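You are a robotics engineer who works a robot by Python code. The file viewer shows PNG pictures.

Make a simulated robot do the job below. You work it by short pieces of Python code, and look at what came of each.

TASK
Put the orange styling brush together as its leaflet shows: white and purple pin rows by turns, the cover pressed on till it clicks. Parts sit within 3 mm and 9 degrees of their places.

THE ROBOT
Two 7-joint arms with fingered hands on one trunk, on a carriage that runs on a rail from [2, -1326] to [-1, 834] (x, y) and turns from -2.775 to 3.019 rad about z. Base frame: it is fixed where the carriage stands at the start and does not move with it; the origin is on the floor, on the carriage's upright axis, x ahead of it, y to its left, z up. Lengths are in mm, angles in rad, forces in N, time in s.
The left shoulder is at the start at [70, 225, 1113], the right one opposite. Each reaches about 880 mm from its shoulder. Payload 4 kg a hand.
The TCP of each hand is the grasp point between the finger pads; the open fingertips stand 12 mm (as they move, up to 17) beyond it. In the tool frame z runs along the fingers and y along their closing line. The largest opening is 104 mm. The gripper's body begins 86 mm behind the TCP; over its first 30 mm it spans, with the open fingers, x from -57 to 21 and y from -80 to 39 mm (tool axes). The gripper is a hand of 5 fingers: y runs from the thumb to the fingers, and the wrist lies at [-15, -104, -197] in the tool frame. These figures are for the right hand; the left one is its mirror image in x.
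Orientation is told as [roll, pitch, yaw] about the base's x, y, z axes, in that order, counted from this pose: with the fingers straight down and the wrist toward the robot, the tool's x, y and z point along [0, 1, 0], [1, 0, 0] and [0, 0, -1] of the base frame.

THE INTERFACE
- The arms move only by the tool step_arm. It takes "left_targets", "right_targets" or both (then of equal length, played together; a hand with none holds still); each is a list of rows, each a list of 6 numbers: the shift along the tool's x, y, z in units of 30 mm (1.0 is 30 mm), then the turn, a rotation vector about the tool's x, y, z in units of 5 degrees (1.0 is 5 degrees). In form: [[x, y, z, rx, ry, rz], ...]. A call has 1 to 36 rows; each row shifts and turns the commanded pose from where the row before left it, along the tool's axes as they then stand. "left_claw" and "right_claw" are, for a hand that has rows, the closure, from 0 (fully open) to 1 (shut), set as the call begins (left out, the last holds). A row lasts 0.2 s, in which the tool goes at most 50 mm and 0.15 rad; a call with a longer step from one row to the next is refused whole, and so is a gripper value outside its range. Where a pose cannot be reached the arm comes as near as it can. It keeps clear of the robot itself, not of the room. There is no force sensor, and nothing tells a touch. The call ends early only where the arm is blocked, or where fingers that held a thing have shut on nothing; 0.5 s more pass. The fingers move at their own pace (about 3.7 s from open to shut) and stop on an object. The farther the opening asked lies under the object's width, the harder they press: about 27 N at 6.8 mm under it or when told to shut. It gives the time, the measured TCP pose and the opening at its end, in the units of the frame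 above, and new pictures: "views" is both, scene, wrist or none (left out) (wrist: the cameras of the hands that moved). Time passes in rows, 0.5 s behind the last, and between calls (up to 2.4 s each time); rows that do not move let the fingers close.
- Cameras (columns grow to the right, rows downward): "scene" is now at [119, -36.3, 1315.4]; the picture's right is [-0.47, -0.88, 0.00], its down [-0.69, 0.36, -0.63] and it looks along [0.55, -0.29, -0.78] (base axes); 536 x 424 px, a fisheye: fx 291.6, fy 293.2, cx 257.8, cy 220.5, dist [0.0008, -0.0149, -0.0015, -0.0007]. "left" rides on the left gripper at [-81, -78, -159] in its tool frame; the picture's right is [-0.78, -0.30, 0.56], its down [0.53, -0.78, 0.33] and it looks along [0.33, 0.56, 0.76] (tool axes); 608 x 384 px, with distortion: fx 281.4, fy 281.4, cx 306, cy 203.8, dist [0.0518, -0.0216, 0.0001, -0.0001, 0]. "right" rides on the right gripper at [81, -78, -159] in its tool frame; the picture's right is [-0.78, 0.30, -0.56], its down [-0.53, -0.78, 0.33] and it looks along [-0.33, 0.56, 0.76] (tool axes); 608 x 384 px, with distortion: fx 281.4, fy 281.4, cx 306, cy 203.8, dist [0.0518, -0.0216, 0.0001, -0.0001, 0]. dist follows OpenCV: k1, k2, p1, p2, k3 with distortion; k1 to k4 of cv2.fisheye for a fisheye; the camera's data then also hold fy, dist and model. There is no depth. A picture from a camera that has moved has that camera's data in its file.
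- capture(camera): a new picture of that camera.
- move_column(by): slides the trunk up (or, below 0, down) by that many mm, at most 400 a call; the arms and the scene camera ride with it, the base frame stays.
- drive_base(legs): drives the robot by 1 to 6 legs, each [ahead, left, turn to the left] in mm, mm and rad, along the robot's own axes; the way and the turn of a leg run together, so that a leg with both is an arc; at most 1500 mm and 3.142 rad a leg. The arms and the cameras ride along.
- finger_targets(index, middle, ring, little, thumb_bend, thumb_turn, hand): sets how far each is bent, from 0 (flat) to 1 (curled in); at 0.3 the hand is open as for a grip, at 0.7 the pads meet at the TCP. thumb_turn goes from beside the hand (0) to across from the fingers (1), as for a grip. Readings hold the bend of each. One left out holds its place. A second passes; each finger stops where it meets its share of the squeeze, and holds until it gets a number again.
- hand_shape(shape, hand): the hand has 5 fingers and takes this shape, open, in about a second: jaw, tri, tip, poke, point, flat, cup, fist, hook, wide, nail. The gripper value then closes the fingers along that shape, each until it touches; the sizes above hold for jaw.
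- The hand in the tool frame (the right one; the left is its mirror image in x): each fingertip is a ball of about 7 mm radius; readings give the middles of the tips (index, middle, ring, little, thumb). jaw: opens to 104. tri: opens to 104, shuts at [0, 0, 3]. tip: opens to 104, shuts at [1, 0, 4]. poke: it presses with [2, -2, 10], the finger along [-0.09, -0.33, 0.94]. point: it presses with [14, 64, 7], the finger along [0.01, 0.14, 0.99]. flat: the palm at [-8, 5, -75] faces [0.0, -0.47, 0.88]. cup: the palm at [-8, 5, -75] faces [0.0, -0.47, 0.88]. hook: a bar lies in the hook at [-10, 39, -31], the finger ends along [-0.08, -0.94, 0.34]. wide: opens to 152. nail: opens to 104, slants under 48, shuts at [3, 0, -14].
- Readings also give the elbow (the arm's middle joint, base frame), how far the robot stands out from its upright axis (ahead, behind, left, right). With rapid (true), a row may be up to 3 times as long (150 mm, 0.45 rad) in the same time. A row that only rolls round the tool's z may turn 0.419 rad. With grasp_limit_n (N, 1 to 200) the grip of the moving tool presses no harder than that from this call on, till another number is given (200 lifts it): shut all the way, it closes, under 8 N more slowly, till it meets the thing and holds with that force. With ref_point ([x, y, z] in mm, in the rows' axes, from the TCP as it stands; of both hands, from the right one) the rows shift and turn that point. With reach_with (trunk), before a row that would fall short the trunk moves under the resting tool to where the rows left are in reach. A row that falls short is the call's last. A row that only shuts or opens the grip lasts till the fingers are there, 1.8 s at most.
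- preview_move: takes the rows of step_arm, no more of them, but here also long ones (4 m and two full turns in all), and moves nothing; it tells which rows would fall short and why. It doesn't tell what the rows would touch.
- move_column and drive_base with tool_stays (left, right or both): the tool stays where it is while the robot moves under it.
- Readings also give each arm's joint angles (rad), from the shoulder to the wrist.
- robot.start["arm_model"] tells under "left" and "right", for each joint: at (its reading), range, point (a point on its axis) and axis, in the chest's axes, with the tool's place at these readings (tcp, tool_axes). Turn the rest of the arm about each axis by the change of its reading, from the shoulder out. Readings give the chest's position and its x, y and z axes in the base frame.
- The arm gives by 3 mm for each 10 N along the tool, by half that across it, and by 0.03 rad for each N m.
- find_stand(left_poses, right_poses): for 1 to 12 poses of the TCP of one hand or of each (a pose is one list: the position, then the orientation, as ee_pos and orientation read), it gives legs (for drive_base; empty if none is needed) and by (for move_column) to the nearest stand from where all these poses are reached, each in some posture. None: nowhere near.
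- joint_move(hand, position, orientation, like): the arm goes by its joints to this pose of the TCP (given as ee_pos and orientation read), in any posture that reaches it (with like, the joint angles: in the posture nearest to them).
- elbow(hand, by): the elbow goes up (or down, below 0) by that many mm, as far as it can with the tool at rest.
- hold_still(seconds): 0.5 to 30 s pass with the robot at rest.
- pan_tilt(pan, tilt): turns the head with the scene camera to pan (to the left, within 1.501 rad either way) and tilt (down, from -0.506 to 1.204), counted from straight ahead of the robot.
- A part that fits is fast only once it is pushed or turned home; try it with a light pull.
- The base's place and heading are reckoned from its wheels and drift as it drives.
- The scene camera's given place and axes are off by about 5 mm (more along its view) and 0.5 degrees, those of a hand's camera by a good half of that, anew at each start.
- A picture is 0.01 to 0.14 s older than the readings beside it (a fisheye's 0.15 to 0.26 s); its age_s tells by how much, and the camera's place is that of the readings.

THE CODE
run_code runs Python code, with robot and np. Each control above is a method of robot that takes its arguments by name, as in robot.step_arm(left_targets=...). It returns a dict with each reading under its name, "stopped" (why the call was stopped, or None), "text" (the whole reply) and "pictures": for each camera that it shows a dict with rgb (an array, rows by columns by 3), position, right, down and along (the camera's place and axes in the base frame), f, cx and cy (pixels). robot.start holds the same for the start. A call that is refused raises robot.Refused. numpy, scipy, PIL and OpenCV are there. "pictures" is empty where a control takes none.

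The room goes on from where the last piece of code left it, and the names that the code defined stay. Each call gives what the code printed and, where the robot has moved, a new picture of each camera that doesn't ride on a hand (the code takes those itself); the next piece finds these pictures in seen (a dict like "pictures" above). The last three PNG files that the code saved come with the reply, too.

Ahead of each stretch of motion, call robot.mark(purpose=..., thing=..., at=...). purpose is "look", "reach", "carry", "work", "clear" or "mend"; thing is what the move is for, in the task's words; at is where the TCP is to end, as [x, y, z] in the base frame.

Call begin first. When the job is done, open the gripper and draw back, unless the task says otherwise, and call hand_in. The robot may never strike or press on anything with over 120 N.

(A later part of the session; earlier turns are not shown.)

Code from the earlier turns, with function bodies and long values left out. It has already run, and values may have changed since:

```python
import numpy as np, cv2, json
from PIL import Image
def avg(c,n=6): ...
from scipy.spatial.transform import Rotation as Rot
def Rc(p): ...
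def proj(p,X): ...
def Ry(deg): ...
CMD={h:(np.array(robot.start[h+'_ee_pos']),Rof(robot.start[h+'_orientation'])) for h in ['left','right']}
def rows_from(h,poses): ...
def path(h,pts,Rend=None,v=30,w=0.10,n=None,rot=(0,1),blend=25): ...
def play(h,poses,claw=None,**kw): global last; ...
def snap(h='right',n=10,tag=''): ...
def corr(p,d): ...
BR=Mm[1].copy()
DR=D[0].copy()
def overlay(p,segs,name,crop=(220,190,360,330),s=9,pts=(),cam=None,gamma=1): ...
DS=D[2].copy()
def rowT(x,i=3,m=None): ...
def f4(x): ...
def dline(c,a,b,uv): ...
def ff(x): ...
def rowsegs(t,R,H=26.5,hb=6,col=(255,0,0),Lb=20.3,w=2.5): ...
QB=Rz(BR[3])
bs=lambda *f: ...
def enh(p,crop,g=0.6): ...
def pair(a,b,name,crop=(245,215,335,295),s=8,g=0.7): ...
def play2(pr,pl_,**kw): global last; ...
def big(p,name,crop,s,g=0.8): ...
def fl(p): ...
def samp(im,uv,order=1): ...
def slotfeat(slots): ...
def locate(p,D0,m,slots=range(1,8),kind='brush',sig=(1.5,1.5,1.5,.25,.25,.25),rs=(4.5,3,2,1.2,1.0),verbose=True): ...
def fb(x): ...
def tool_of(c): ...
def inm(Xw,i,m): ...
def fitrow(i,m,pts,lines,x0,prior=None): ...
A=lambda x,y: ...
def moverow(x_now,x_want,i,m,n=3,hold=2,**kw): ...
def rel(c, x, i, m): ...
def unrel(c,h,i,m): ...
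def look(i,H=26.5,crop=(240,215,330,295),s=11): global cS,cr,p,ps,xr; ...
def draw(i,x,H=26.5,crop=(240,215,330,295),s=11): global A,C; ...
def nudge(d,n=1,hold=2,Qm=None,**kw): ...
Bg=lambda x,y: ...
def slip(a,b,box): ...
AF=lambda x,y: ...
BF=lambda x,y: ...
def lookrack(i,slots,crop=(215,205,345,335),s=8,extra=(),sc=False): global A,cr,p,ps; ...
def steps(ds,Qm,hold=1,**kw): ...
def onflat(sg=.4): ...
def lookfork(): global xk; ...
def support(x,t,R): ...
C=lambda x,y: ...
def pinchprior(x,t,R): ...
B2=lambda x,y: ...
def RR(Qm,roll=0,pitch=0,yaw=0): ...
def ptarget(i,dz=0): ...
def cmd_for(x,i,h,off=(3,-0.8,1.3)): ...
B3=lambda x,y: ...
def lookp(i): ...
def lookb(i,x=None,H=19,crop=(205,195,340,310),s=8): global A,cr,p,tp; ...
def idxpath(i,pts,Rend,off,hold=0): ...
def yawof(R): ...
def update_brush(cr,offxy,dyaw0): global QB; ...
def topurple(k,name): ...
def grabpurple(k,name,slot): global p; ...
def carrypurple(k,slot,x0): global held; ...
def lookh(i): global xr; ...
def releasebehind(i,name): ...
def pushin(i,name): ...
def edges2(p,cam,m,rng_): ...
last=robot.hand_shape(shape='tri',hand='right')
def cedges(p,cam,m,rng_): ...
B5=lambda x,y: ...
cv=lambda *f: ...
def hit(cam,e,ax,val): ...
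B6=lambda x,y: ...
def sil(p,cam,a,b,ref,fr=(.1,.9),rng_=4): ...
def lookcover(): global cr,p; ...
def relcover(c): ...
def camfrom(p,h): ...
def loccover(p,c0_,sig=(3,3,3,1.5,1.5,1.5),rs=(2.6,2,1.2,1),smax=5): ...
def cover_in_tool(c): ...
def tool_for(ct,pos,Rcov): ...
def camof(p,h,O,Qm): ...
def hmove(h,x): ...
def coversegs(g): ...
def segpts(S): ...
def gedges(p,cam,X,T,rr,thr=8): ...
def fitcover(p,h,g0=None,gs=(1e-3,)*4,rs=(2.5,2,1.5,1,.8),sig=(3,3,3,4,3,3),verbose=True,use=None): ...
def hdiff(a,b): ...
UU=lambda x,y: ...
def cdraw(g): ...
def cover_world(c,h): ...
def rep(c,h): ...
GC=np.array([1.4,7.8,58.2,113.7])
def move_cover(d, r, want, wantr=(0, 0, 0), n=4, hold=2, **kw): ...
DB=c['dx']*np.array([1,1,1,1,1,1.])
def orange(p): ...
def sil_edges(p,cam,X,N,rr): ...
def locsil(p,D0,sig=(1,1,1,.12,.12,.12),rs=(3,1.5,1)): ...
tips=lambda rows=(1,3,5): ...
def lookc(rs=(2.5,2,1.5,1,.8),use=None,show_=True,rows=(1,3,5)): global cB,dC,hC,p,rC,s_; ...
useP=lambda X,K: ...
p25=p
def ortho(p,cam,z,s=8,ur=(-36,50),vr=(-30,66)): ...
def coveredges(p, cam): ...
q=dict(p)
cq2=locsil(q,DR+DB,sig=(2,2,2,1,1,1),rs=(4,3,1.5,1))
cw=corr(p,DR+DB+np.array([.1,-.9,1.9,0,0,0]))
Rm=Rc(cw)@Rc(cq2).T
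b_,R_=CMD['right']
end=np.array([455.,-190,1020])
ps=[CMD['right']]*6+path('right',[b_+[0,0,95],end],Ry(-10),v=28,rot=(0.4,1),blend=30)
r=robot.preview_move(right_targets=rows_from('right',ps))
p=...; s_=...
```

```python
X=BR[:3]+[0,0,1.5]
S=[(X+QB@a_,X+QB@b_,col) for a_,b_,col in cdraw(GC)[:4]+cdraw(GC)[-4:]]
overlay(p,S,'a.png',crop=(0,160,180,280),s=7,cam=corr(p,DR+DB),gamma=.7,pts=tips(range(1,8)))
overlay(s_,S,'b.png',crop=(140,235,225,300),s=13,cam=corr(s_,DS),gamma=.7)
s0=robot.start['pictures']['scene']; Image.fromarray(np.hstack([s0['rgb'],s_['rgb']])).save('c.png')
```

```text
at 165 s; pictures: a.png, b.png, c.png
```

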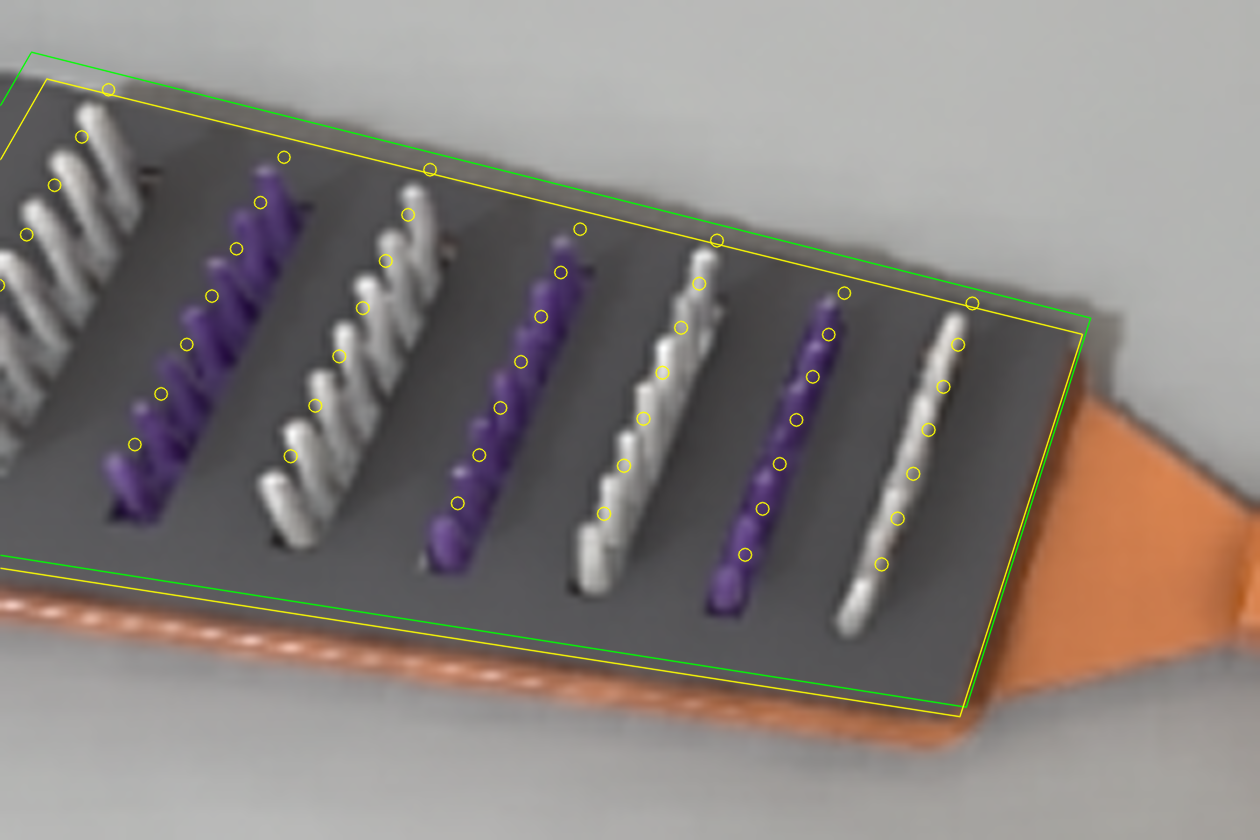

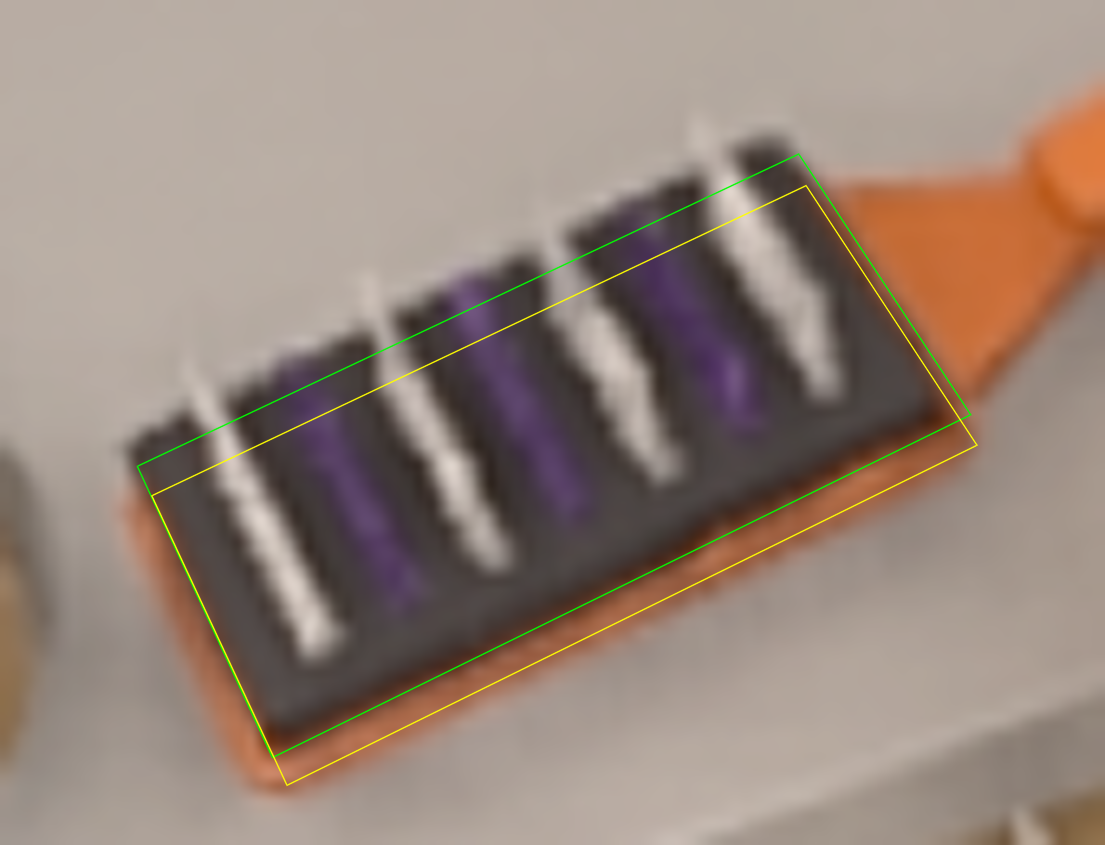

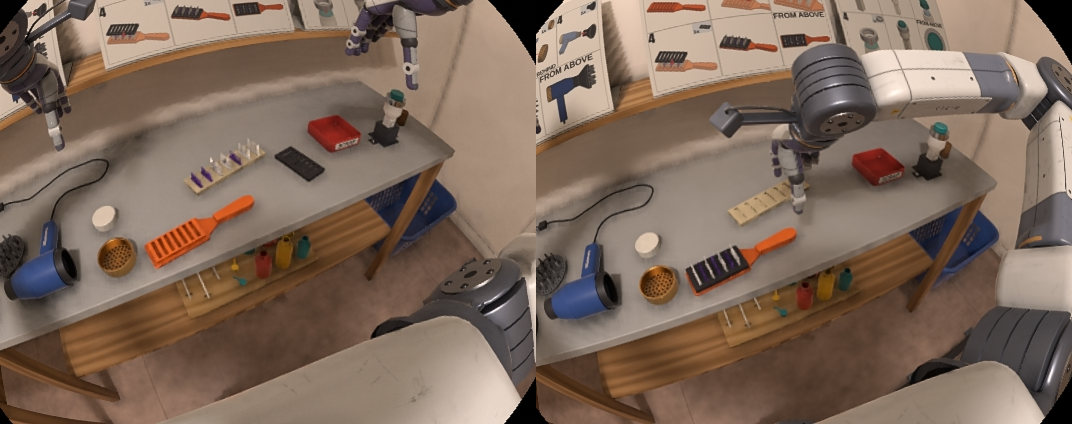

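Request:
hand_in()

```text
Handed in.
```

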